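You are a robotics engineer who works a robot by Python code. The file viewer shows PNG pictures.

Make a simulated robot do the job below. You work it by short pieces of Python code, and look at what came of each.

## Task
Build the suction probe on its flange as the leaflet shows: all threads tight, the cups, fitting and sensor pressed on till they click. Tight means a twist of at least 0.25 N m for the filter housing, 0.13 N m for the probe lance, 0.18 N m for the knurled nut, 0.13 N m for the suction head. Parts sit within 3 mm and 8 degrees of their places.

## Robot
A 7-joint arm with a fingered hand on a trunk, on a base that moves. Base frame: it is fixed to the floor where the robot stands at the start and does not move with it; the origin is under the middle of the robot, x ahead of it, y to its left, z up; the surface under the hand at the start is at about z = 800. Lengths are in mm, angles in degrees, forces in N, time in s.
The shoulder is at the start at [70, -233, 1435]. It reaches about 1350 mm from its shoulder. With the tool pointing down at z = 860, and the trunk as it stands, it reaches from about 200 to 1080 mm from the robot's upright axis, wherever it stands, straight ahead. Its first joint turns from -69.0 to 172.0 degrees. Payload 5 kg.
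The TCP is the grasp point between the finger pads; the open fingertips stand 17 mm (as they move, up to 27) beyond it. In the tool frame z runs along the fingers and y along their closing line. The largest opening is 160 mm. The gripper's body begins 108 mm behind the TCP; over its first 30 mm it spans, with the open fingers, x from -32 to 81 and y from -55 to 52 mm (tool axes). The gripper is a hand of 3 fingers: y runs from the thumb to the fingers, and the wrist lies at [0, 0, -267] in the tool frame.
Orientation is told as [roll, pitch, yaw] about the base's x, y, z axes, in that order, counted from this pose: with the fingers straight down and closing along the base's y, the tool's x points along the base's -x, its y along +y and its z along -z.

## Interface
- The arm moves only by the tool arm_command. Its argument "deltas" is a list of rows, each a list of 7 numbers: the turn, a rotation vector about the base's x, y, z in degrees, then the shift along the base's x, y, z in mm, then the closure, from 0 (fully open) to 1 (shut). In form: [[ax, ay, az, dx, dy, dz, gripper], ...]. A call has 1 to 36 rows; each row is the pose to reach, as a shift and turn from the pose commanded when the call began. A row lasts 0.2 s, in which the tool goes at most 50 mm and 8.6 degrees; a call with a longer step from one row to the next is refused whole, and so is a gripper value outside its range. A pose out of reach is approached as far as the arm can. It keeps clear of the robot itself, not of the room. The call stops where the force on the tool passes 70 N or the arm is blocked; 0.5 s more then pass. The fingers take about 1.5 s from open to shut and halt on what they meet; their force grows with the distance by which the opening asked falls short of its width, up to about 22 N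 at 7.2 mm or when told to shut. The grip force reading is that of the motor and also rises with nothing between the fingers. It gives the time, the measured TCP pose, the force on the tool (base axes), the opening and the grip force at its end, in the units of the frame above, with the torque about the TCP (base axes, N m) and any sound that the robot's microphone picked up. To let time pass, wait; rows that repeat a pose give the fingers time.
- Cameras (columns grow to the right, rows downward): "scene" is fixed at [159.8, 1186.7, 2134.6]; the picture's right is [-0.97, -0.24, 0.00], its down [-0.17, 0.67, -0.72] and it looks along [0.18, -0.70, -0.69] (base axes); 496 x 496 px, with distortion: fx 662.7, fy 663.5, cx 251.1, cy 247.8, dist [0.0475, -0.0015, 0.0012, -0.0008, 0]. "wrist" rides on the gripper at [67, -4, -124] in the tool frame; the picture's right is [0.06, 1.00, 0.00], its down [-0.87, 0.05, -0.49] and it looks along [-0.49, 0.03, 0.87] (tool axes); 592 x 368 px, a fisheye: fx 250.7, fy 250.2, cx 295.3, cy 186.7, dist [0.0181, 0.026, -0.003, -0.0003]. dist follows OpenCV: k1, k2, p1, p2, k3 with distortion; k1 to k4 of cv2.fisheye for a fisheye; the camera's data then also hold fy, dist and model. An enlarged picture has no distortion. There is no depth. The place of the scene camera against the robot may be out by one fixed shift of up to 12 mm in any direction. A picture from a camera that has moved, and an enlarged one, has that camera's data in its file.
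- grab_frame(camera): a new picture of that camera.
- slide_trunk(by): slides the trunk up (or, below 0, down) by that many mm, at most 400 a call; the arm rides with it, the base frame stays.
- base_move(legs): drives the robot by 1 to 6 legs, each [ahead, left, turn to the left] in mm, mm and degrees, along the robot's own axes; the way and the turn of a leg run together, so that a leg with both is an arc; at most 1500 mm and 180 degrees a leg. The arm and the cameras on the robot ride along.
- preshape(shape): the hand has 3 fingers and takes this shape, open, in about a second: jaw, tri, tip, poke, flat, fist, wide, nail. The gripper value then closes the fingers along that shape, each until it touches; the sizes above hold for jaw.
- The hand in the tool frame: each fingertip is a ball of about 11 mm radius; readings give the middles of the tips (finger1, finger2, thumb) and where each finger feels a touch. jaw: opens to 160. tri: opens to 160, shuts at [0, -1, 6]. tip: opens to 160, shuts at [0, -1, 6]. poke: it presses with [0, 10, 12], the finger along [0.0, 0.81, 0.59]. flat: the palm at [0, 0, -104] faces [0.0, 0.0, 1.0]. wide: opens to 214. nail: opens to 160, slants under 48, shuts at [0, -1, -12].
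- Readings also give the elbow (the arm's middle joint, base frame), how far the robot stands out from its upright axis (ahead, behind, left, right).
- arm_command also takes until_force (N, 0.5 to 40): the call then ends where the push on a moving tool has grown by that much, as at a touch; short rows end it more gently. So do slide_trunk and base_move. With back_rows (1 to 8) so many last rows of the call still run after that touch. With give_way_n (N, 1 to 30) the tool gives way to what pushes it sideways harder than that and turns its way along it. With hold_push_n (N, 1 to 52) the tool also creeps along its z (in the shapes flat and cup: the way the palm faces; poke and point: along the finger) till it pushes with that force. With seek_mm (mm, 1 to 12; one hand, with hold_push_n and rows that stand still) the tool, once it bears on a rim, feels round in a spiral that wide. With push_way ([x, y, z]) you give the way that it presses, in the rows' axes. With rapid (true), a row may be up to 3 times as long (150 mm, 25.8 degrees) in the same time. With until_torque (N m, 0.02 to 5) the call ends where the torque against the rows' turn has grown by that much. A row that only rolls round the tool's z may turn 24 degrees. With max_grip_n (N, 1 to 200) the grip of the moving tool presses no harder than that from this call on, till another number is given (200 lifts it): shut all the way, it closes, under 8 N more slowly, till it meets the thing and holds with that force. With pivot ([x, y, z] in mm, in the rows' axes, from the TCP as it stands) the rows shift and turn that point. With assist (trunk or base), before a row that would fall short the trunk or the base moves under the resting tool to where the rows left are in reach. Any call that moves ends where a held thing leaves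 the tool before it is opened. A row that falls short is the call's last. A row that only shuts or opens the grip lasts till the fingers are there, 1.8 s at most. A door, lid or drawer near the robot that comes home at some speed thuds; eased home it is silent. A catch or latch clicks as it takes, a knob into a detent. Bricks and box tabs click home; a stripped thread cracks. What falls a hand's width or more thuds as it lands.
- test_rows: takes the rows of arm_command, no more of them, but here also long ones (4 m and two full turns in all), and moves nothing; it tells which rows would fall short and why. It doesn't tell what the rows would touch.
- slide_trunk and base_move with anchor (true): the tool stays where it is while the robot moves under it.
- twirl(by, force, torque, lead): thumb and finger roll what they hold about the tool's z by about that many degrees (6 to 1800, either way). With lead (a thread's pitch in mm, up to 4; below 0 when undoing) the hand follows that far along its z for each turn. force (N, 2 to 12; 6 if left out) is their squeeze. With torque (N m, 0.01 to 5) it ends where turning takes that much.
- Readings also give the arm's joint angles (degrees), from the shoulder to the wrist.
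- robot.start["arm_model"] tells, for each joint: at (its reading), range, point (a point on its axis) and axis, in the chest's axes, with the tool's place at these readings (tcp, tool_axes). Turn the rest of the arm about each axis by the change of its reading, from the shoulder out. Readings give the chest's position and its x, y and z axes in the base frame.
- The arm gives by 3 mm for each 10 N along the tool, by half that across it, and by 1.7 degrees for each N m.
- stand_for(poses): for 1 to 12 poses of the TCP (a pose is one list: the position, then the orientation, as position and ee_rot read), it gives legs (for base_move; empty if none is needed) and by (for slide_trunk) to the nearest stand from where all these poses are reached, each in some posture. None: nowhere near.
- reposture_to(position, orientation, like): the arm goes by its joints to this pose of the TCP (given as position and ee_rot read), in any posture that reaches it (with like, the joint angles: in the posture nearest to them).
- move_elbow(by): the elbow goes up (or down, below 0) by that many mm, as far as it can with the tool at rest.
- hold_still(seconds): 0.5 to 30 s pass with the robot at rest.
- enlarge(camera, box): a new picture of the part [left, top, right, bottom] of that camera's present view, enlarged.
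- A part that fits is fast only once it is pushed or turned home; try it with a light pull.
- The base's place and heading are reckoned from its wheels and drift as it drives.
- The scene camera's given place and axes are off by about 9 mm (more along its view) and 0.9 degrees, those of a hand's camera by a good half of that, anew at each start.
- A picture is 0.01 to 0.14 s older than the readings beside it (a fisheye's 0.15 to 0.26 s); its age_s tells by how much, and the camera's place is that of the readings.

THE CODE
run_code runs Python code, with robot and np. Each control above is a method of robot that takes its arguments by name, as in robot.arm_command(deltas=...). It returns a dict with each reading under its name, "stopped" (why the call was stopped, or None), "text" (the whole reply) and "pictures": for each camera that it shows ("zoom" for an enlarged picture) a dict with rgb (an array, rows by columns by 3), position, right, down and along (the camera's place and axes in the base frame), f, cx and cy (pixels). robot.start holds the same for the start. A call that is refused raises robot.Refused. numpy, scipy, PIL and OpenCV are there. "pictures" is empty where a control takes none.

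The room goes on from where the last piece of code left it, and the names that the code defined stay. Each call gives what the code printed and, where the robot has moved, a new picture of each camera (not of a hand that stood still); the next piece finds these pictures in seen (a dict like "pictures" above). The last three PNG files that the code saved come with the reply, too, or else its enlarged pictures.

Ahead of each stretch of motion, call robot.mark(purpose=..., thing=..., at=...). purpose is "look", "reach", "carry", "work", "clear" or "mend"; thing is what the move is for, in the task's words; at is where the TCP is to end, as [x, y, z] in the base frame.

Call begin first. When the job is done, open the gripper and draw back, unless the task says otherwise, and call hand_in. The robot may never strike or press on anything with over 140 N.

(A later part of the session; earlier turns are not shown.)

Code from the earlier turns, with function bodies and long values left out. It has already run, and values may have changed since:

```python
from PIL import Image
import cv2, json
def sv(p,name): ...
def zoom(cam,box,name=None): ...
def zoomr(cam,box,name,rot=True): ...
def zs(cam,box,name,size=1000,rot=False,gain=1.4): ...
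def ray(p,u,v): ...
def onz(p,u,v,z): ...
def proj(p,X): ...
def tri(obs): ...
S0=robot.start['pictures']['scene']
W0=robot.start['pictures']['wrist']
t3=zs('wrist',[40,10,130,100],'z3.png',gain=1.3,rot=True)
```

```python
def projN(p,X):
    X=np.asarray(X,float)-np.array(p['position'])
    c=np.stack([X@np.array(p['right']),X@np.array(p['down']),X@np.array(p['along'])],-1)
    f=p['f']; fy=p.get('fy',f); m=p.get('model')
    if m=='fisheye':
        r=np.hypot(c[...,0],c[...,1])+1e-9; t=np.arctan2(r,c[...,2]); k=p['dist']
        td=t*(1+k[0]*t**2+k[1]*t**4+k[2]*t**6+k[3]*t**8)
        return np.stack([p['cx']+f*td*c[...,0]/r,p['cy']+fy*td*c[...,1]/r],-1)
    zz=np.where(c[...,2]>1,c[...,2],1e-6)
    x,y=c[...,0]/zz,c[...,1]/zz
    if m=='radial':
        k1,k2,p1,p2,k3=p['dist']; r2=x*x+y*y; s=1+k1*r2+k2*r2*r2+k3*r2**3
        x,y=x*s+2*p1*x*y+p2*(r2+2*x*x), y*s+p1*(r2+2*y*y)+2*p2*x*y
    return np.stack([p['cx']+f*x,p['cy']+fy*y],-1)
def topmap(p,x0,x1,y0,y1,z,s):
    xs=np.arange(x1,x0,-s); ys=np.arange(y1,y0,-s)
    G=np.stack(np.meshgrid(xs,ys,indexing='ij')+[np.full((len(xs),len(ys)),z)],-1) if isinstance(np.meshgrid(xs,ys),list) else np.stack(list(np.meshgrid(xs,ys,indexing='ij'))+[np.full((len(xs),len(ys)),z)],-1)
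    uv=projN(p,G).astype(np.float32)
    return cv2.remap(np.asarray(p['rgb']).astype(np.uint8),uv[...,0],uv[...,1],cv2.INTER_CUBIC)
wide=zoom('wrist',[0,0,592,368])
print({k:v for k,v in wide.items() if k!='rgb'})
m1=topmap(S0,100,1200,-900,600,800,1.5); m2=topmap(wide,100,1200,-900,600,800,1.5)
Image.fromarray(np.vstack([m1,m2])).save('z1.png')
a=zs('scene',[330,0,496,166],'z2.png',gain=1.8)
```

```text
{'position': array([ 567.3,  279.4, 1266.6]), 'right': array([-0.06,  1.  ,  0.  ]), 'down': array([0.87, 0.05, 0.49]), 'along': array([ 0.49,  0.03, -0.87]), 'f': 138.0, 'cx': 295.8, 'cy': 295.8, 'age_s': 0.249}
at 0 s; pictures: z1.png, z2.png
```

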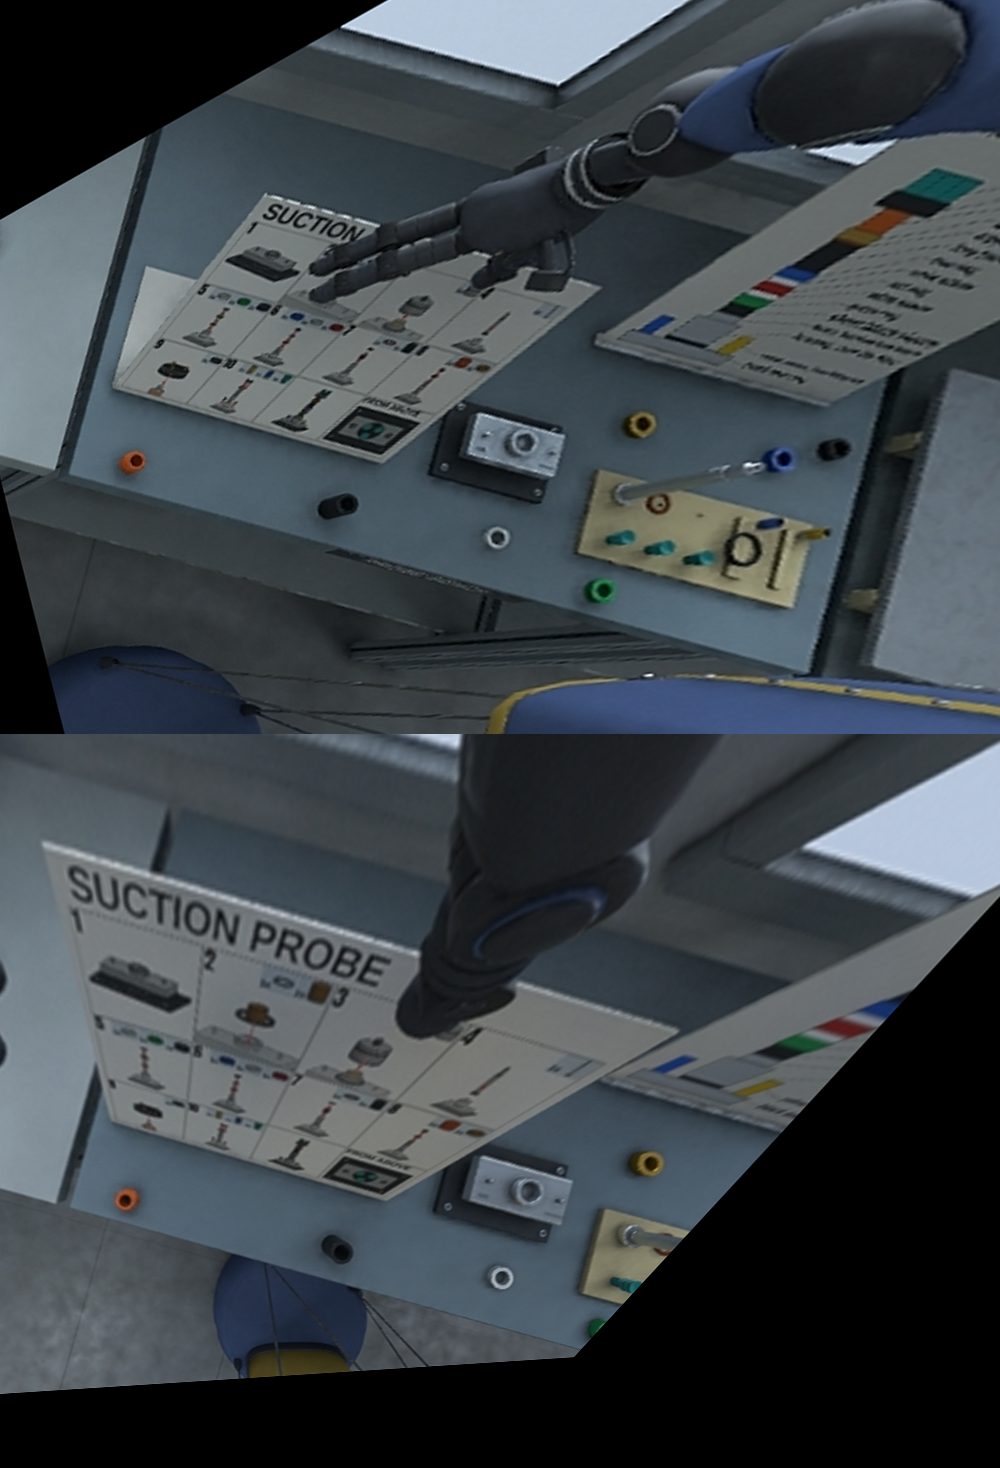

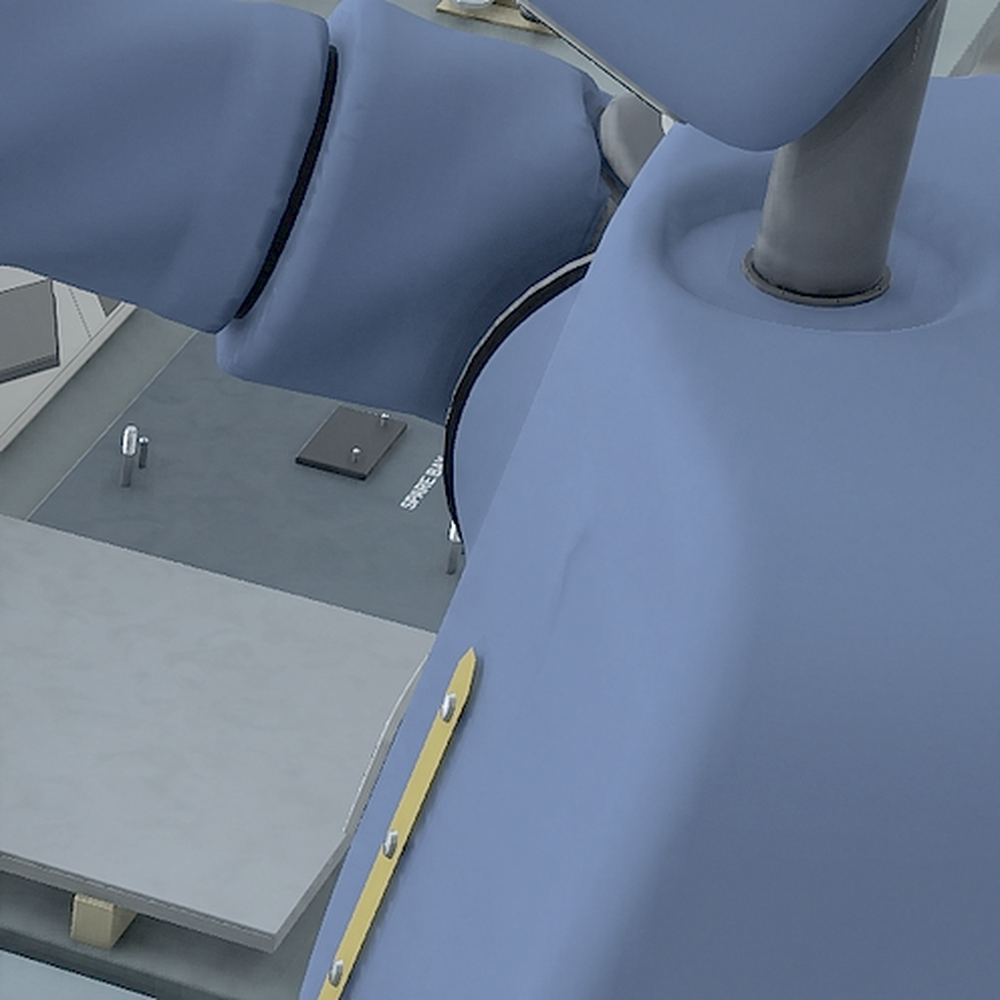

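```python
from scipy.spatial.transform import Rotation as Rot, Slerp
R0=np.diag([-1.,1,-1])
def Rof(rpy): return Rot.from_euler('xyz',rpy,degrees=True).as_matrix()@R0
def rpyof(R): return Rot.from_matrix(R@R0).as_euler('xyz',degrees=True)
ST={'r':robot.start,'g':0.0,'cp':np.array(robot.start['position'],float),'cR':Rof(robot.start['ee_rot'])}
LOG=[]
def show(r,full=False):
    ks=['time','position','ee_rot','wrist_force','ft_torque','grip_width','grasp_force','fingertips','stopped']
    print({k:r.get(k) for k in ks})
    known={'stopped','text','time','position','ee_rot','wrist_force','ft_torque','grip_width','grasp_force','shape','fingertips','joint angles','elbow','trunk travel left (down, up)','robot x, y, heading','stands out','chest position','chest axes','pictures','arm_model'}
    ex={k:v for k,v in r.items() if k not in known}
    if ex: print('  extra',ex)
    if full: print(r['text'])
def upd(r):
    ST['r']=r; LOG.append({k:v for k,v in r.items() if k!='pictures'}); return r
def P(): return np.array(ST['r']['position'],float)
def RR(): return Rof(ST['r']['ee_rot'])
def gw(w): return float(np.clip(1-w/160.,0,1))
def path_rows(wps,p0,Rs,g0,vmax=45,wmax=7.5,blend=40,amax=14):
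    # wps: list of (pos, rpy or None, g or None); flowing path with rounded corners
    pts=[np.array(p0,float)];Rl=[Rs];gl=[g0]
    for w in wps:
        pts.append(np.array(w[0],float))
        Rl.append(Rof(w[1]) if len(w)>1 and w[1] is not None else Rl[-1])
        gl.append(w[2] if len(w)>2 and w[2] is not None else gl[-1])
    V=np.array([np.r_[p,Rot.from_matrix(R@Rs.T).as_rotvec(degrees=True)*vmax/wmax,g] for p,R,g in zip(pts,Rl,gl)])
    def dist(a,b): return max(np.linalg.norm(a[:3]-b[:3]),np.linalg.norm(a[3:6]-b[3:6]),1e-6)
    dense=[V[0]]
    for i in range(1,len(V)-1):
        d1=dist(V[i],V[i-1]);d2=dist(V[i+1],V[i]); b=min(blend,d1*.5,d2*.5)
        A=V[i]+(V[i-1]-V[i])*b/d1;B=V[i]+(V[i+1]-V[i])*b/d2
        for t in np.linspace(0,1,12): dense.append((1-t)**2*A+2*t*(1-t)*V[i]+t*t*B)
    dense.append(V[-1]);dense=np.array(dense)
    s=np.r_[0,np.cumsum([dist(dense[i+1],dense[i]) for i in range(len(dense)-1)])]
    L=s[-1]
    n=1
    while True:
        v=np.array([min(vmax,amax*(i+1),amax*0.8*(n-i)) for i in range(n)])
        if v.sum()>=L: break
        n+=1
    ss=np.cumsum(v)*L/v.sum()
    rows=[]
    for q in ss:
        x=np.array([np.interp(q,s,dense[:,j]) for j in range(7)])
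        rows.append([*(x[3:6]*wmax/vmax),*(x[:3]-pts[0]),float(np.clip(x[6],0,1))])
    return [[float(a) for a in r] for r in rows],pts[-1],Rl[-1],gl[-1]
def go(wps,vmax=45,blend=40,amax=14,test=False,hold=0,quiet=False,**kw):
    rows,pe,Re,ge=path_rows(wps,ST['cp'],ST['cR'],ST['g'],vmax=vmax,blend=blend,amax=amax)
    rows+= [rows[-1]]*hold
    if test:
        t=robot.test_rows(deltas=rows); print(len(rows),t['text']); return t
    assert len(rows)<=36,len(rows)
    r=upd(robot.arm_command(deltas=rows,**kw))
    ST['g']=ge
    if r['stopped']: ST['cp']=P();ST['cR']=RR()
    else: ST['cp']=pe;ST['cR']=Re
    if not quiet: show(r); print('  err',P()-pe)
    return r
go([([610,60,1165],[0,0,-8],0),([590,-130,1130],[0,0,-15],0)],test=True)
robot.mark(purpose='reach',thing='black seal ring',at=[590,-130,1130])
r=upd(robot.preshape(shape='nail'));show(r,True)
r=go([([610,60,1165],[0,0,-8],0),([590,-130,1130],[0,0,-15],0)]);print(r['text'])
W1=zs('wrist',[0,0,592,368],'z1.png',rot=True)
```

```text
12 every row is in reach
fingertips at the last pose, as now bent (base frame): [[597.0, -38.0, 1124.0], [626.0, -46.0, 1124.0], [565.0, -218.0, 1126.0]]
{'time': 0.9, 'position': [633.3, 283.6, 1142.0], 'ee_rot': [0.0, 0.1, 0.0], 'wrist_force': [0.3, -0.1, -0.6], 'ft_torque': [0.01, -0.01, 0.02], 'grip_width': 159.8, 'grasp_force': 0.0, 'fingertips': [[14.0, 89.9, 6.8], [-14.4, 89.4, 6.6], [-0.7, -92.1, 5.0]], 'stopped': None}
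time: 0.9
position: [633.3, 283.6, 1142.0]
ee_rot: [0.0, 0.1, 0.0]
wrist_force: [0.3, -0.1, -0.6]
ft_torque: [0.01, -0.01, 0.02]
grip_width: 159.8
grasp_force: 0.0
shape: nail
fingertips: [[14.0, 89.9, 6.8], [-14.4, 89.4, 6.6], [-0.7, -92.1, 5.0]]
joint angles: [105.8, -6.0, -99.9, 92.4, -77.8, 15.1, 98.6]
elbow: [603.1, -137.9, 1578.2]
trunk travel left (down, up): [-825.0, 115.0]
robot x, y, heading: [-2.9, -5.0, -0.1]
stands out: [692.0, 280.0, 386.0, 310.0]
chest position: [7.4, -0.1, 1435.3]
chest axes: [[1.0, 0.0, -0.0048], [0.0, 1.0, 0.0005], [0.0048, -0.0005, 1.0]]
{'time': 4.5, 'position': [587.5, -129.3, 1132.0], 'ee_rot': [0.0, 0.0, -14.7], 'wrist_force': [0.3, -0.4, -0.4], 'ft_torque': [0.01, -0.03, 0.03], 'grip_width': 159.9, 'grasp_force': 0.1, 'fingertips': [[15.3, 90.0, 5.6], [-15.8, 90.4, 5.5], [-0.7, -92.1, 5.0]], 'stopped': None}
  extra {"joints allow a turn about the tool's z of": [60.0, -280.0]}
  err [-2.5  0.7  2. ]
time: 4.5
position: [587.5, -129.3, 1132.0]
ee_rot: [0.0, 0.0, -14.7]
wrist_force: [0.3, -0.4, -0.4]
ft_torque: [0.01, -0.03, 0.03]
grip_width: 159.9
grasp_force: 0.1
shape: nail
fingertips: [[15.3, 90.0, 5.6], [-15.8, 90.4, 5.5], [-0.7, -92.1, 5.0]]
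joint angles: [116.9, 34.2, -115.9, 128.7, -68.8, 10.9, 106.2]
elbow: [507.1, -522.4, 1639.8]
joints allow a turn about the tool's z of: [60.0, -280.0]
trunk travel left (down, up): [-825.0, 115.0]
robot x, y, heading: [-2.9, -5.0, -0.1]
stands out: [640.0, 280.0, 280.0, 620.0]
chest position: [5.4, -4.7, 1434.4]
chest axes: [[1.0, -0.0001, -0.0042], [0.0001, 1.0, 0.0035], [0.0042, -0.0035, 1.0]]
at 4 s; pictures: scene, wrist, z1.png
```

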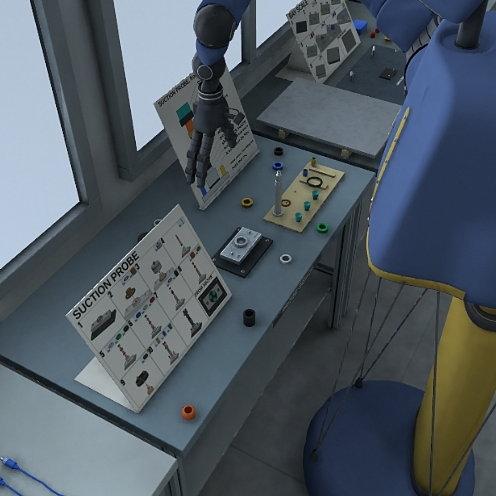

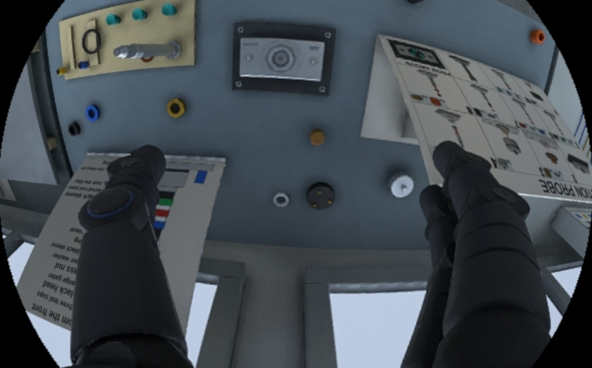

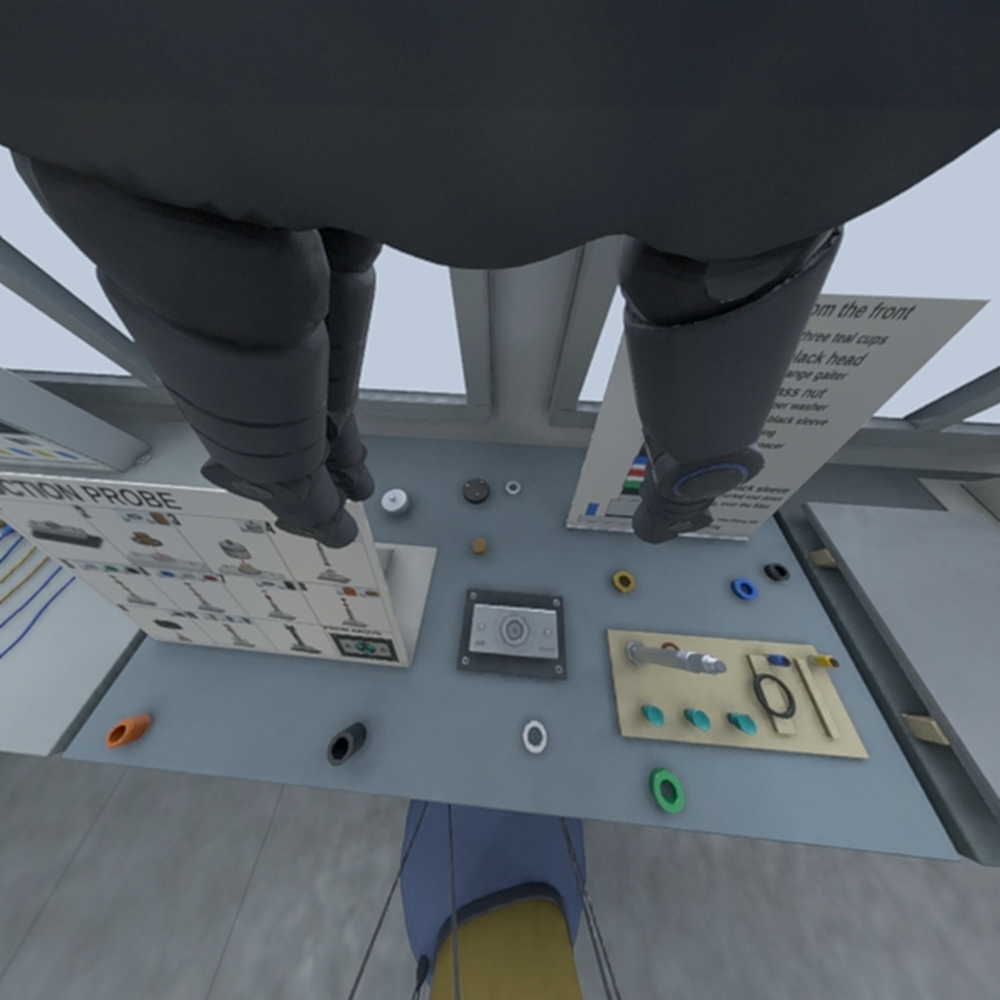

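```python
W1f=seen['wrist']; S1=seen['scene']
A1=zs('wrist',[265,105,435,275],'z1.png',rot=True)
A2=zs('scene',[80,170,200,290],'z2.png')
A3=zs('wrist',[380,90,560,270],'z3.png',rot=True)
for n,(u,v) in dict(filter=(317,137),head=(320,195),white2=(281,199),housing=(401,185)).items(): print(n,onz(W1f,u,v,810))
```

```text
filter [ 673.02 -105.24  810.  ]
head [ 799.3 -118.9  810. ]
white2 [ 793.09 -201.08  810.  ]
housing [809.8   58.74 810.  ]
at 4 s; pictures: z1.png, z2.png, z3.png
```

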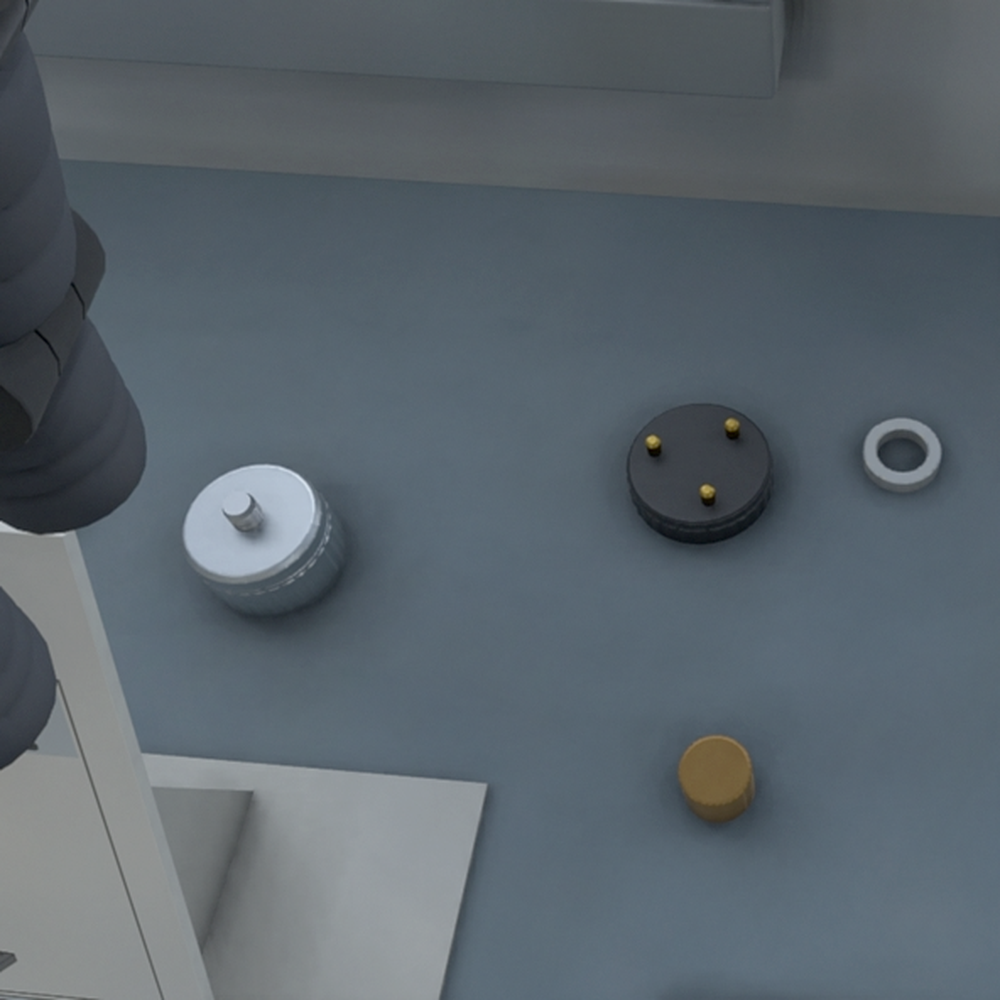

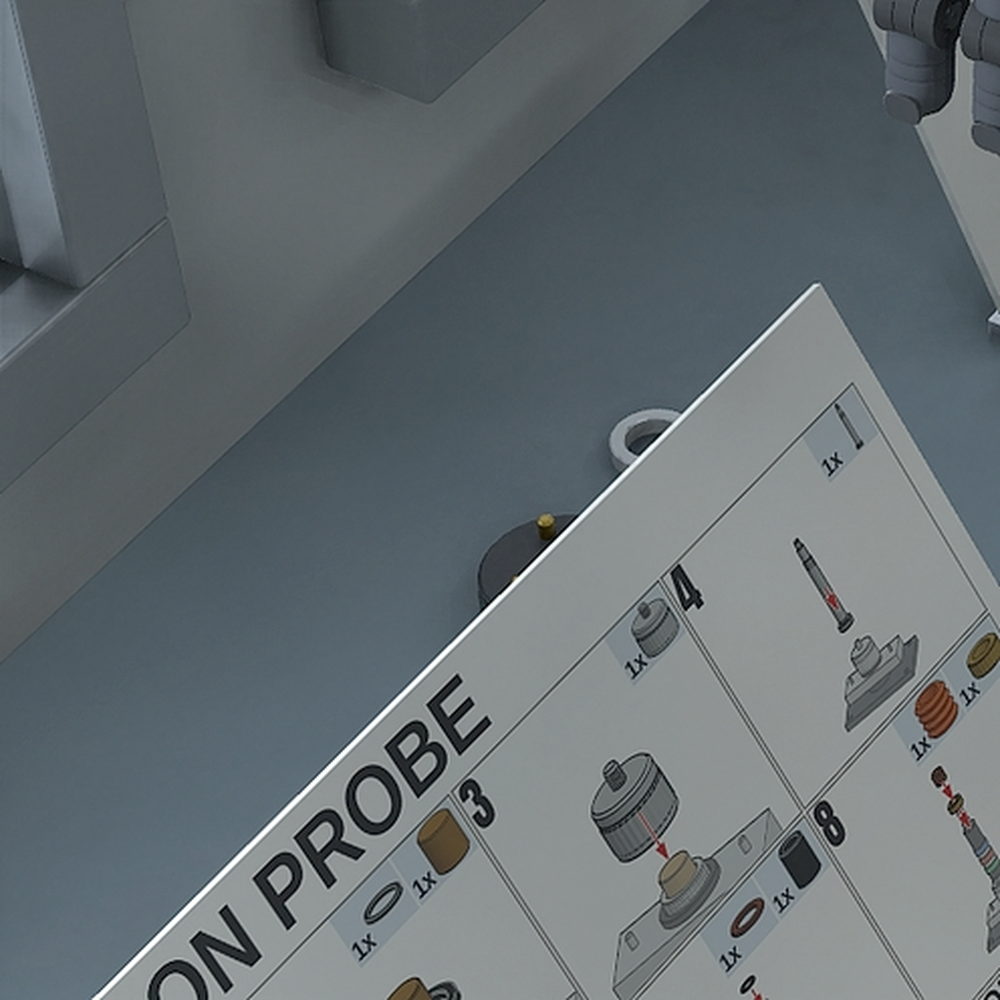

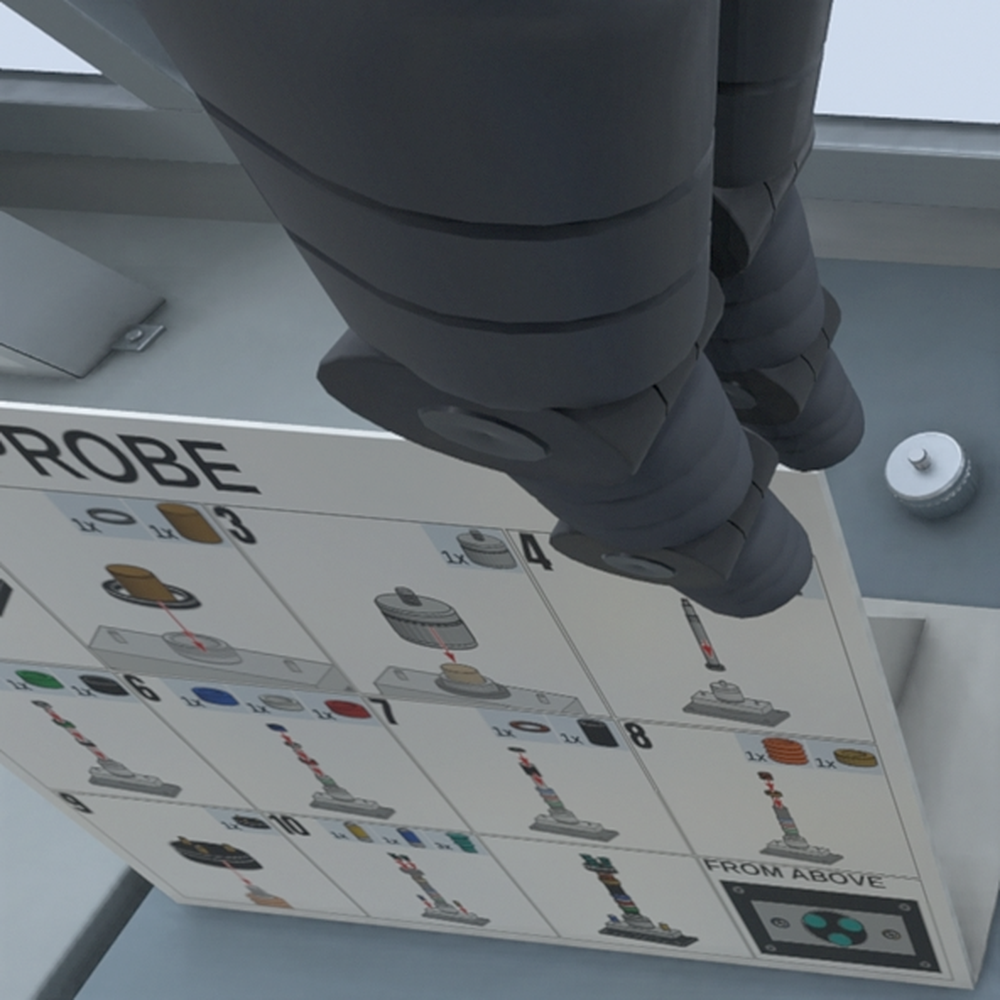

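```python
from scipy.optimize import least_squares
from scipy.ndimage import map_coordinates, gaussian_filter1d
CAL={'wrist':np.zeros(6),'scene':np.zeros(6)}
def cal(p,c=None):
    # corrected copy of a picture's camera (shift and turn in the camera's own axes)
    c=CAL[p['cam']] if c is None else c
    o=p.get('raw',p)
    M=np.array([o['right'],o['down'],o['along']],float).T
    U,_,Vt=np.linalg.svd(M);M=U@Vt
    M2=M@Rot.from_rotvec(c[3:],degrees=True).as_matrix()
    q=dict(o);q['raw']=o;q['position']=np.array(o['position'])+M@c[:3];q['right'],q['down'],q['along']=M2.T
    return q
RAW={}
def fresh():
    for c in('wrist','scene'):
        p=robot.grab_frame(camera=c)['pictures'][c];p['cam']=c;RAW[c]=p
def look(cam,X,half):
    p=cal(RAW[cam]);X=np.array(X,float)
    u=proj(p,X);d=np.linalg.norm(X-p['position'])
    h=max(half/d*p['f'],8)
    H,Wd=p['rgb'].shape[:2]
    box=[int(max(0,u[0]-h)),int(max(0,u[1]-h)),int(min(Wd,u[0]+h+1)),int(min(H,u[1]+h+1))]
    z=zoom(cam,box);z['cam']=cam;z['tcp']=P();z['tR']=RR()
    return cal(z)
def samp(p,X):
    uv=projN(p,X);im=np.asarray(p['rgb']).astype(float)
    return np.stack([map_coordinates(im[...,k],[uv[...,1],uv[...,0]],order=1,mode='nearest') for k in range(3)],-1)
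def rect(p,C,half,n=500,gain=1.4):
    s=np.linspace(half,-half,n);gx,gy=np.meshgrid(s,s,indexing='ij')
    G=np.stack([C[0]+gx,C[1]+gy,np.full_like(gx,C[2])],-1)
    uv=projN(p,G).astype(np.float32)
    im=cv2.remap(np.asarray(p['rgb']).astype(np.uint8),uv[...,0],uv[...,1],cv2.INTER_CUBIC)
    return (255*(im/255.)**(1/gain)).astype(np.uint8)
def rpx(C,half,n,X): return ((half-(X[1]-C[1]))/(2*half)*(n-1),(half-(X[0]-C[0]))/(2*half)*(n-1))
def rinv(C,half,n,u,v): return np.array([C[0]+half-v/(n-1)*2*half,C[1]+half-u/(n-1)*2*half,C[2]])
def tile(ims,name,cols=3):
    h=max(i.shape[0] for i in ims);w=max(i.shape[1] for i in ims)
    rows=(len(ims)+cols-1)//cols;T=np.zeros((rows*h,min(cols,len(ims))*w,3),np.uint8)
    for k,i in enumerate(ims): T[k//cols*h:k//cols*h+i.shape[0],k%cols*w:k%cols*w+i.shape[1]]=i
    Image.fromarray(T).save(name)
def findc(p,C,radii,search=6,rs=1.5,arc=None,step=0.2):
    # concentric level circles at height C[2]: coarse search of centre, then edge fit
    C=np.array(C,float);radii=np.array(radii,float)
    a=np.radians(np.arange(0,360,4.) if arc is None else np.concatenate([np.arange(x,y,3.) for x,y in arc]))
    U=np.stack([np.cos(a),np.sin(a),0*a],-1)
    Hh=radii.max()+search+rs+2;n=int(2*Hh/step)+1
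    im=cv2.GaussianBlur(rect(p,C,Hh,n,gain=1.6).astype(np.float32),(0,0),0.35/step)
    gu=np.gradient(im,axis=1);gv=np.gradient(im,axis=0)
    def gr(X,Un):
        u,v=rpx(C,Hh,n,[X[...,0],X[...,1]])
        g=np.stack([-map_coordinates(gu[...,k],[v,u],order=1)*Un[...,1]-map_coordinates(gv[...,k],[v,u],order=1)*Un[...,0] for k in range(3)],-1)
        return np.linalg.norm(g,axis=-1)
    c=C.copy()
    if search>0:
        o=np.arange(-search,search+.01,.5);O=np.stack(np.meshgrid(o,o,[0.],indexing='ij'),-1).reshape(-1,3)
        best=None
        for sc in(0.94,0.97,1,1.03,1.06):
            S=sum(np.sqrt(gr(C+O[:,None]+U[None]*r*sc,U[None])).mean(1) for r in radii)
            if best is None or S.max()>best[0]: best=(S.max(),C+O[S.argmax()],sc)
        c=best[1];radii=radii*best[2]
    for it,w in enumerate((rs,rs*.6,rs*.5)):
        E=[]
        for j,r in enumerate(radii):
            t=np.arange(-w,w+.001,.05);G=gr(c+U[:,None]*(r+t)[None,:,None],U[:,None]);k=G.argmax(1)
            ok=(k>0)&(k<len(t)-1)
            for i in np.where(ok)[0]: E.append([*(c+U[i]*(r+t[k[i]]))[:2],j,G[i,k[i]]])
        E=np.array(E);J=E[:,2].astype(int);wt=np.sqrt(np.minimum(E[:,3]/np.median(E[:,3]),1.3))
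        f=lambda x:(np.hypot(E[:,0]-x[0],E[:,1]-x[1])-x[2+J])*wt
        s=least_squares(f,np.r_[c[:2],radii],loss='cauchy',f_scale=.15)
        c[:2]=s.x[:2];radii=s.x[2:]
    Hv=radii.max()*1.5+2;v=np.ascontiguousarray(rect(p,c,Hv,330))
    for r in radii:
        for aa in np.radians(np.arange(0,360,10)):
            q=rpx(c,Hv,330,c+r*np.array([np.cos(aa),np.sin(aa),0]));cv2.circle(v,(int(round(q[0])),int(round(q[1]))),1,(255,0,255),-1)
    return c,radii,float(np.median(np.abs(s.fun))),v
fresh()
pw=look('wrist',[520,-135,820],110);ps=look('scene',[520,-135,820],110)
tw=look('wrist',[390,-440,820],130);ts=look('scene',[390,-440,820],150)
tile([rect(pw,[520,-135,808],110),rect(ps,[520,-135,808],110),rect(pw,[520,-135,840],110),rect(ps,[520,-135,840],110)],'z1.png',2)
tile([rect(tw,[380,-440,806],170),rect(ts,[380,-440,806],170)],'z2.png',2)
print(pw['f'],ps['f'],pw['cx'],pw['cy'])
```

```text
886.3 4214.6 345.5 825.9
at 4 s; pictures: z1.png, z2.png
```

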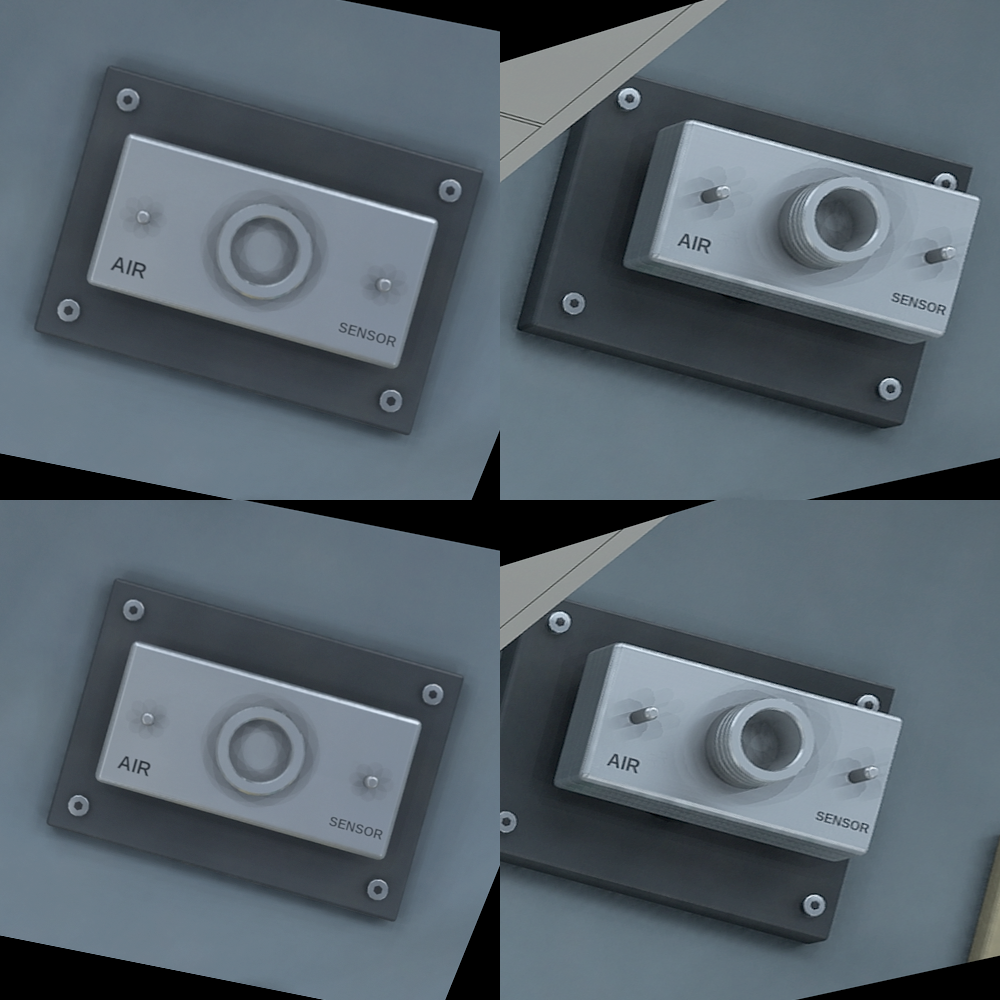

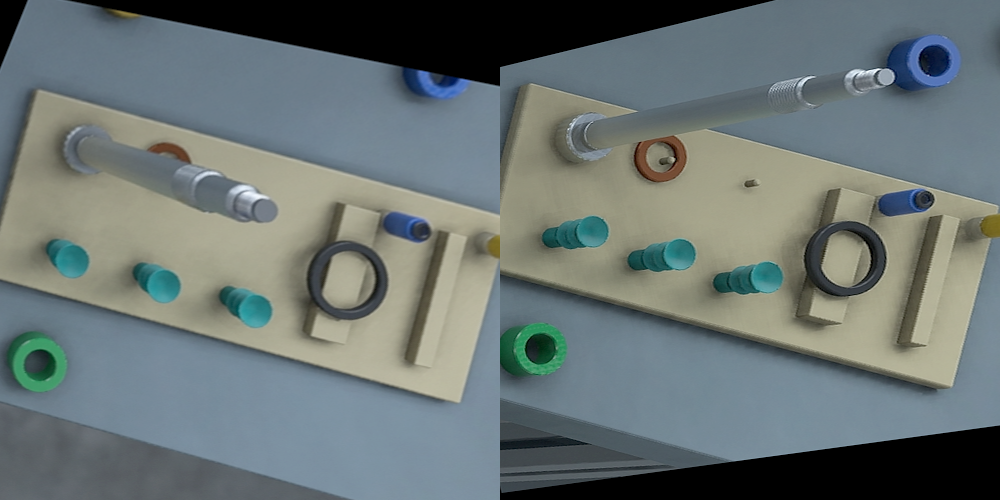

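```python
def t2(pa,Ca,ha,ua,pb,Cb,hb,ub):
    return tri([(pa,*proj(pa,rinv(Ca,ha,500,*ua))),(pb,*proj(pb,rinv(Cb,hb,500,*ub)))])[0]
Cf=[520,-135,808];Ct=[380,-440,806]
F={}
for n,a,b,r in [('s1',(128,99),(129,98),[5]),('s2',(68,310),(74,303),[5]),('s3',(391,401),(390,388),[5]),('boss',(264,251),(348,219),[13.5,19]),('pinA',(143,217),(222,192),[2.5]),('pinS',(384,285),(448,253),[2.5])]:
    F[n]=dict(C=t2(pw,Cf,110,a,ps,Cf,110,b),r=np.array(r,float))
for n,a,b,r in [('cup1',(71,261),(93,233),[10]),('cup2',(163,286),(178,255),[10]),('cup3',(255,311),(266,277),[10]),('seal',(348,280),(348,258),[20,26]),('green',(39,365),(42,347),[9,18]),('lancetop',(265,211),(385,77),[4.5]),('fitting',(421,232),(424,199),[5])]:
    F[n]=dict(C=t2(tw,Ct,170,a,ts,Ct,170,b),r=np.array(r,float))
for n,uw,us,r in [('white1',None,(286,258),[9.5,15]),('nut',(176,106),(247,201.5),[9,17]),('blue',(93,113),(277.5,165),[9,18]),('short',(73,129),(278.5,150.5),[9,15])]:
    F[n]=dict(C=onz(S1,*us,812) if uw is None else tri([(W1f,*uw),(S1,*us)])[0],r=np.array(r,float))
F['s4']=dict(C=F['s1']['C']+F['s3']['C']-F['s2']['C'],r=np.array([5.]))
for n in F: print(n,F[n]['C'])
OBS=[]
def meas(n,cam,search=5,rs=1.2,arc=None,half=None,p=None):
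    f=F[n]
    if p is None: p=look(cam,f['C'],half or max(f['r'].max()*2,30))
    c,r,e,v=findc(p,f['C'],f['r'],search=search,rs=rs,arc=arc)
    cv2.putText(v,n+' '+cam[0],(4,18),0,.6,(255,255,0),2)
    raw={k:x for k,x in p['raw'].items() if k!='rgb'}
    o=dict(n=n,p=raw,uv=proj(p,c),k=r/abs(c[2]-p['position'][2]),e=e,c=c,r=r)
    print(n,cam,c,r,round(e,2),'d',c-f['C'])
    return o,v
def measall(names,cam,name,**kw):
    os_=[];vs=[]
    for n in names:
        try:
            o,v=meas(n,cam,**kw);os_.append(o);vs.append(v)
        except Exception as ex: print(n,'fail',ex)
    tile(vs,name,4);return os_
ow=measall(['s1','s2','s3','s4','boss','cup1','cup2','cup3','seal','green','white1','nut','blue','short','lancetop','fitting'],'wrist','z1.png',search=7)
osc=measall(['s1','s2','s3','boss','cup1','cup2','cup3','seal','green','white1','nut','blue','short','lancetop','fitting'],'scene','z2.png',search=7)
```

```text
s1 [586.46 -81.44 808.46]
s2 [494.59 -55.09 811.07]
s3 [ 456.08 -195.75  810.71]
boss [ 521.06 -138.77  846.98]
pinA [534.51 -89.88 841.65]
pinS [ 507.59 -187.78  841.51]
cup1 [ 384.37 -303.25  835.  ]
cup2 [ 369.38 -360.13  836.04]
cup3 [ 354.62 -415.76  839.02]
seal [ 369.51 -484.22  827.81]
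green [ 310.21 -289.24  817.86]
lancetop [ 452.92 -321.98  973.2 ]
fitting [ 405.78 -513.4   845.23]
white1 [ 389.68 -134.27  812.  ]
nut [ 556.02 -351.34  811.39]
blue [ 504.6  -551.01  818.55]
short [ 517.1  -622.3   826.76]
s4 [ 547.96 -222.1   808.1 ]
s1 wrist [586.23 -81.1  808.46] [4.92] 0.05 d [-0.23  0.34  0.  ]
s2 wrist [493.66 -55.39 811.07] [4.87] 0.04 d [-0.93 -0.3   0.  ]
s3 wrist [ 453.96 -196.6   810.71] [4.89] 0.05 d [-2.12 -0.85  0.  ]
s4 wrist [ 546.27 -223.13  808.1 ] [4.92] 0.05 d [-1.69 -1.04  0.  ]
boss wrist [ 519.81 -138.9   846.98] [13.65 19.13] 0.1 d [-1.25 -0.13  0.  ]
cup1 wrist [ 382.16 -305.92  835.  ] [10.81] 0.03 d [-2.21 -2.67  0.  ]
cup2 wrist [ 366.6  -363.72  836.04] [10.77] 0.04 d [-2.78 -3.59  0.  ]
cup3 wrist [ 351.93 -419.8   839.02] [10.68] 0.05 d [-2.69 -4.04  0.  ]
seal wrist [ 366.86 -488.8   827.81] [19.43 25.33] 0.05 d [-2.65 -4.58  0.  ]
green fail -10 is not a number from 0 to 368
white1 wrist [ 387.82 -139.59  812.  ] [10.63 16.08] 0.03 d [-1.86 -5.32  0.  ]
nut wrist [ 556.59 -356.17  811.39] [10.82 18.33] 0.17 d [ 0.56 -4.83  0.  ]
blue wrist [ 502.16 -559.55  818.55] [10.51 17.87] 0.05 d [-2.44 -8.54  0.  ]
short wrist [ 516.88 -616.72  826.76] [10.33 15.28] 0.07 d [-0.22  5.58  0.  ]
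lancetop wrist [ 454.3  -317.47  973.2 ] [4.1] 0.16 d [1.38 4.51 0.  ]
fitting wrist [ 404.07 -518.5   845.23] [6.24] 0.06 d [-1.7 -5.1  0. ]
s1 scene [586.33 -81.1  808.46] [4.79] 0.05 d [-0.13  0.34  0.  ]
s2 scene [495.43 -54.27 811.07] [4.81] 0.05 d [0.85 0.82 0.  ]
s3 scene [ 457.94 -193.76  810.71] [4.81] 0.05 d [1.85 1.99 0.  ]
boss scene [ 522.28 -137.08  846.98] [13.47 18.63] 0.08 d [1.22 1.69 0.  ]
cup1 scene [ 387.16 -299.51  835.  ] [10.61] 0.05 d [2.79 3.74 0.  ]
cup2 scene [ 371.73 -356.36  836.04] [10.56] 0.06 d [2.34 3.77 0.  ]
cup3 scene [ 356.05 -410.64  839.02] [10.57] 0.06 d [1.43 5.12 0.  ]
seal scene [ 370.61 -479.23  827.81] [19.36 25.27] 0.06 d [1.1  4.99 0.  ]
green scene [ 310.95 -283.69  817.86] [10.47 17.81] 0.06 d [0.73 5.56 0.  ]
white1 scene [ 390.22 -133.04  812.  ] [10.48 15.87] 0.05 d [0.54 1.22 0.  ]
nut scene [ 559.56 -349.61  811.39] [10.5  17.88] 0.08 d [3.54 1.73 0.  ]
blue scene [ 505.6  -549.26  818.55] [ 9.71 17.21] 0.09 d [1.   1.76 0.  ]
short scene [ 518.74 -619.5   826.76] [10.31 15.81] 0.09 d [1.64 2.81 0.  ]
lancetop scene [ 455.23 -316.28  973.2 ] [4.93] 0.04 d [2.3 5.7 0. ]
fitting scene [ 406.57 -507.49  845.23] [6.14] 0.08 d [0.79 5.91 0.  ]
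at 4 s; pictures: z1.png, z2.png
```

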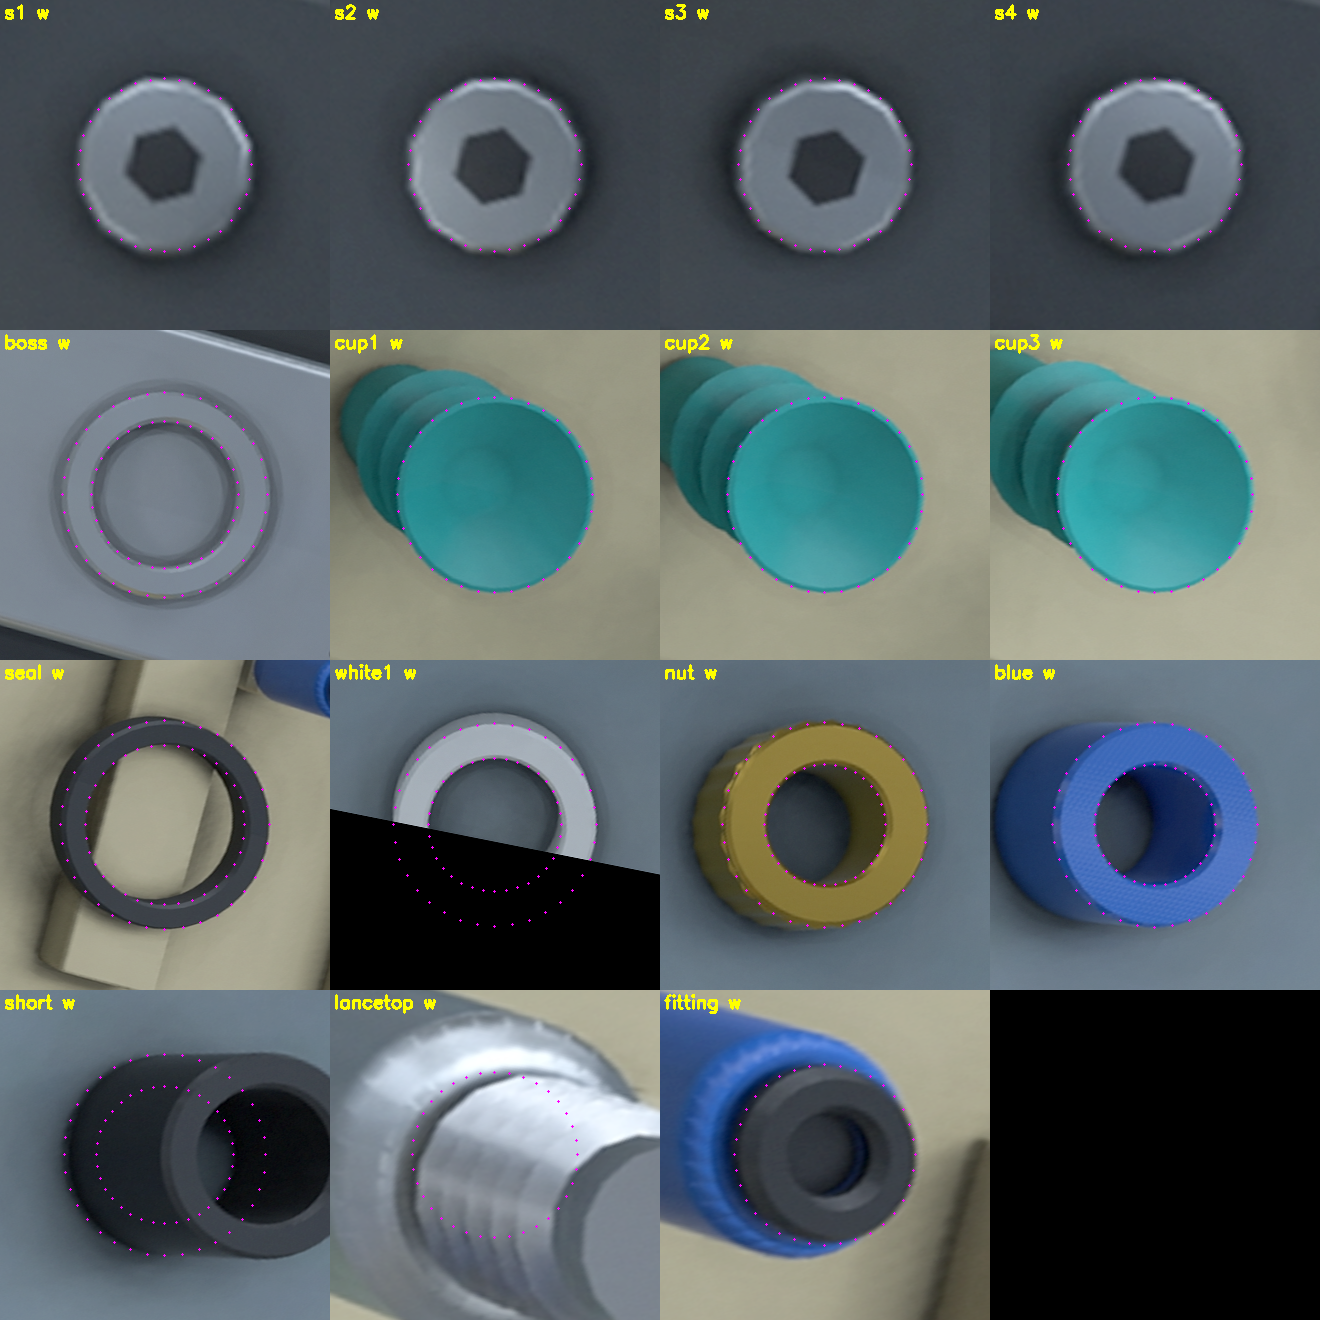

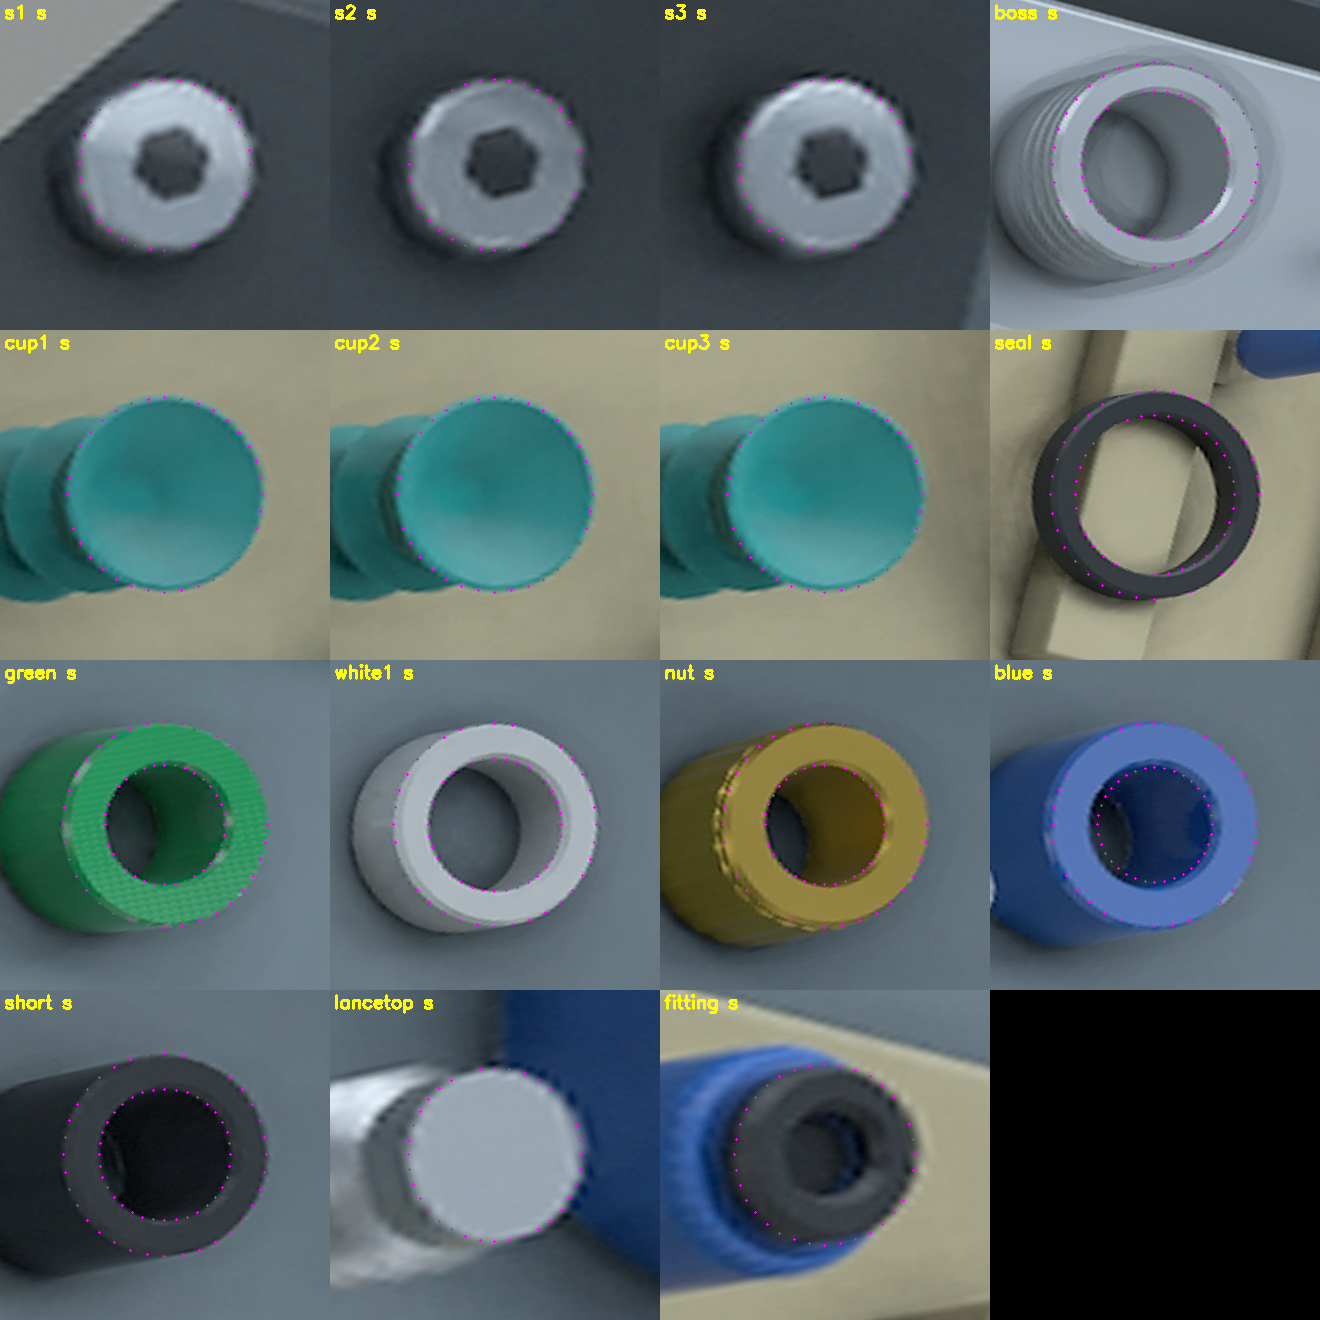

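```python
OBS+= [o for o in ow if o['n'] not in('short','lancetop')]+[o for o in osc if o['n'] not in('blue',)]
t3['cam']='wrist';t3['tcp']=np.array(robot.start['position']);t3['tR']=Rof(robot.start['ee_rot'])
o3=measall(['s2','s3','s4','boss','white1','nut'],'wrist','z1.png',search=8,p=cal(t3))
PRI={}
def BA(verbose=True):
    names=sorted({o['n'] for o in OBS});idx={n:i for i,n in enumerate(names)}
    poses=sorted({tuple(np.round(o['p']['position'],2)) for o in OBS if o['p']['cam']=='wrist'});pi={k:i for i,k in enumerate(poses)}
    N=len(names)
    def f(x):
        res=[x[0:3]/4,x[3:6]/.4,x[6:9]/8,x[9:12]/.7]
        X=x[12:12+4*N].reshape(N,4);D=x[12+4*N:].reshape(-1,6)
        res.append((D/np.array([.25,.25,.25,.04,.04,.04])).ravel())
        cache={}
        for o in OBS:
            w=o['p']['cam']=='wrist'
            c=x[0:6]+D[pi[tuple(np.round(o['p']['position'],2))]] if w else x[6:12]
            p=cal(o['p'],c);Xn=X[idx[o['n']]]
            oo,d=ray(p,*o['uv']);e=oo+d*(Xn[2]-oo[2])/d[2]-Xn[:3]
            res.append(np.r_[e[:2]/o.get('s',.2),(o['k'][-1]*abs(Xn[2]-oo[2])-Xn[3])/.25])
        for n in names: res.append((X[idx[n],:3]-F[n]['C'])/60)
        for n,(ax,v,s) in PRI.items():
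            if n in idx: res.append(np.atleast_1d((X[idx[n],ax]-v)/s))
        for grp in(['s1','s2','s3','s4'],['cup1','cup2','cup3']):
            zz=np.array([X[idx[n],2] for n in grp if n in idx]);res.append((zz-zz.mean())/.05)
        return np.concatenate(res)
    x0=np.r_[CAL['wrist'],CAL['scene'],np.concatenate([np.r_[F[n]['C'],F[n]['r'][-1]] for n in names]),np.zeros(6*len(poses))]
    s=least_squares(f,x0,loss='soft_l1',f_scale=1.5)
    CAL['wrist']=s.x[:6];CAL['scene']=s.x[6:12]
    cov=np.linalg.inv(s.jac.T@s.jac);sd=np.sqrt(np.diag(cov))
    print('wrist',s.x[:6],sd[:6]);print('scene',s.x[6:12],sd[6:12]);print('rms',np.sqrt(np.mean(s.fun**2)),'cost',s.cost)
    X=s.x[12:12+4*N].reshape(N,4)
    for n in names:
        F[n]['C']=X[idx[n],:3].copy();F[n]['r']=F[n]['r']*X[idx[n],3]/F[n]['r'][-1]
        if verbose: print(n,X[idx[n]],sd[12+4*idx[n]:15+4*idx[n]],sum(o['n']==n for o in OBS))
    if verbose: print(s.x[12+4*N:].reshape(-1,6))
    return s
```

```text
s2 wrist [493.75 -62.62 811.07] [5.09] 0.05 d [-0.83 -7.53  0.  ]
s3 wrist [ 454.64 -202.36  810.71] [5.03] 0.05 d [-1.44 -6.61  0.  ]
s4 wrist [ 545.92 -230.54  808.1 ] [5.17] 0.05 d [-2.04 -8.44  0.  ]
boss wrist [ 519.63 -147.04  846.98] [13.5  18.88] 0.1 d [-1.42 -8.26  0.  ]
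white1 wrist [ 389.41 -141.23  812.  ] [10.38 15.96] 0.05 d [-0.27 -6.96  0.  ]
nut wrist [ 556.97 -359.9   811.39] [10.34 17.84] 0.13 d [ 0.95 -8.57  0.  ]
at 4 s; pictures: z1.png
```

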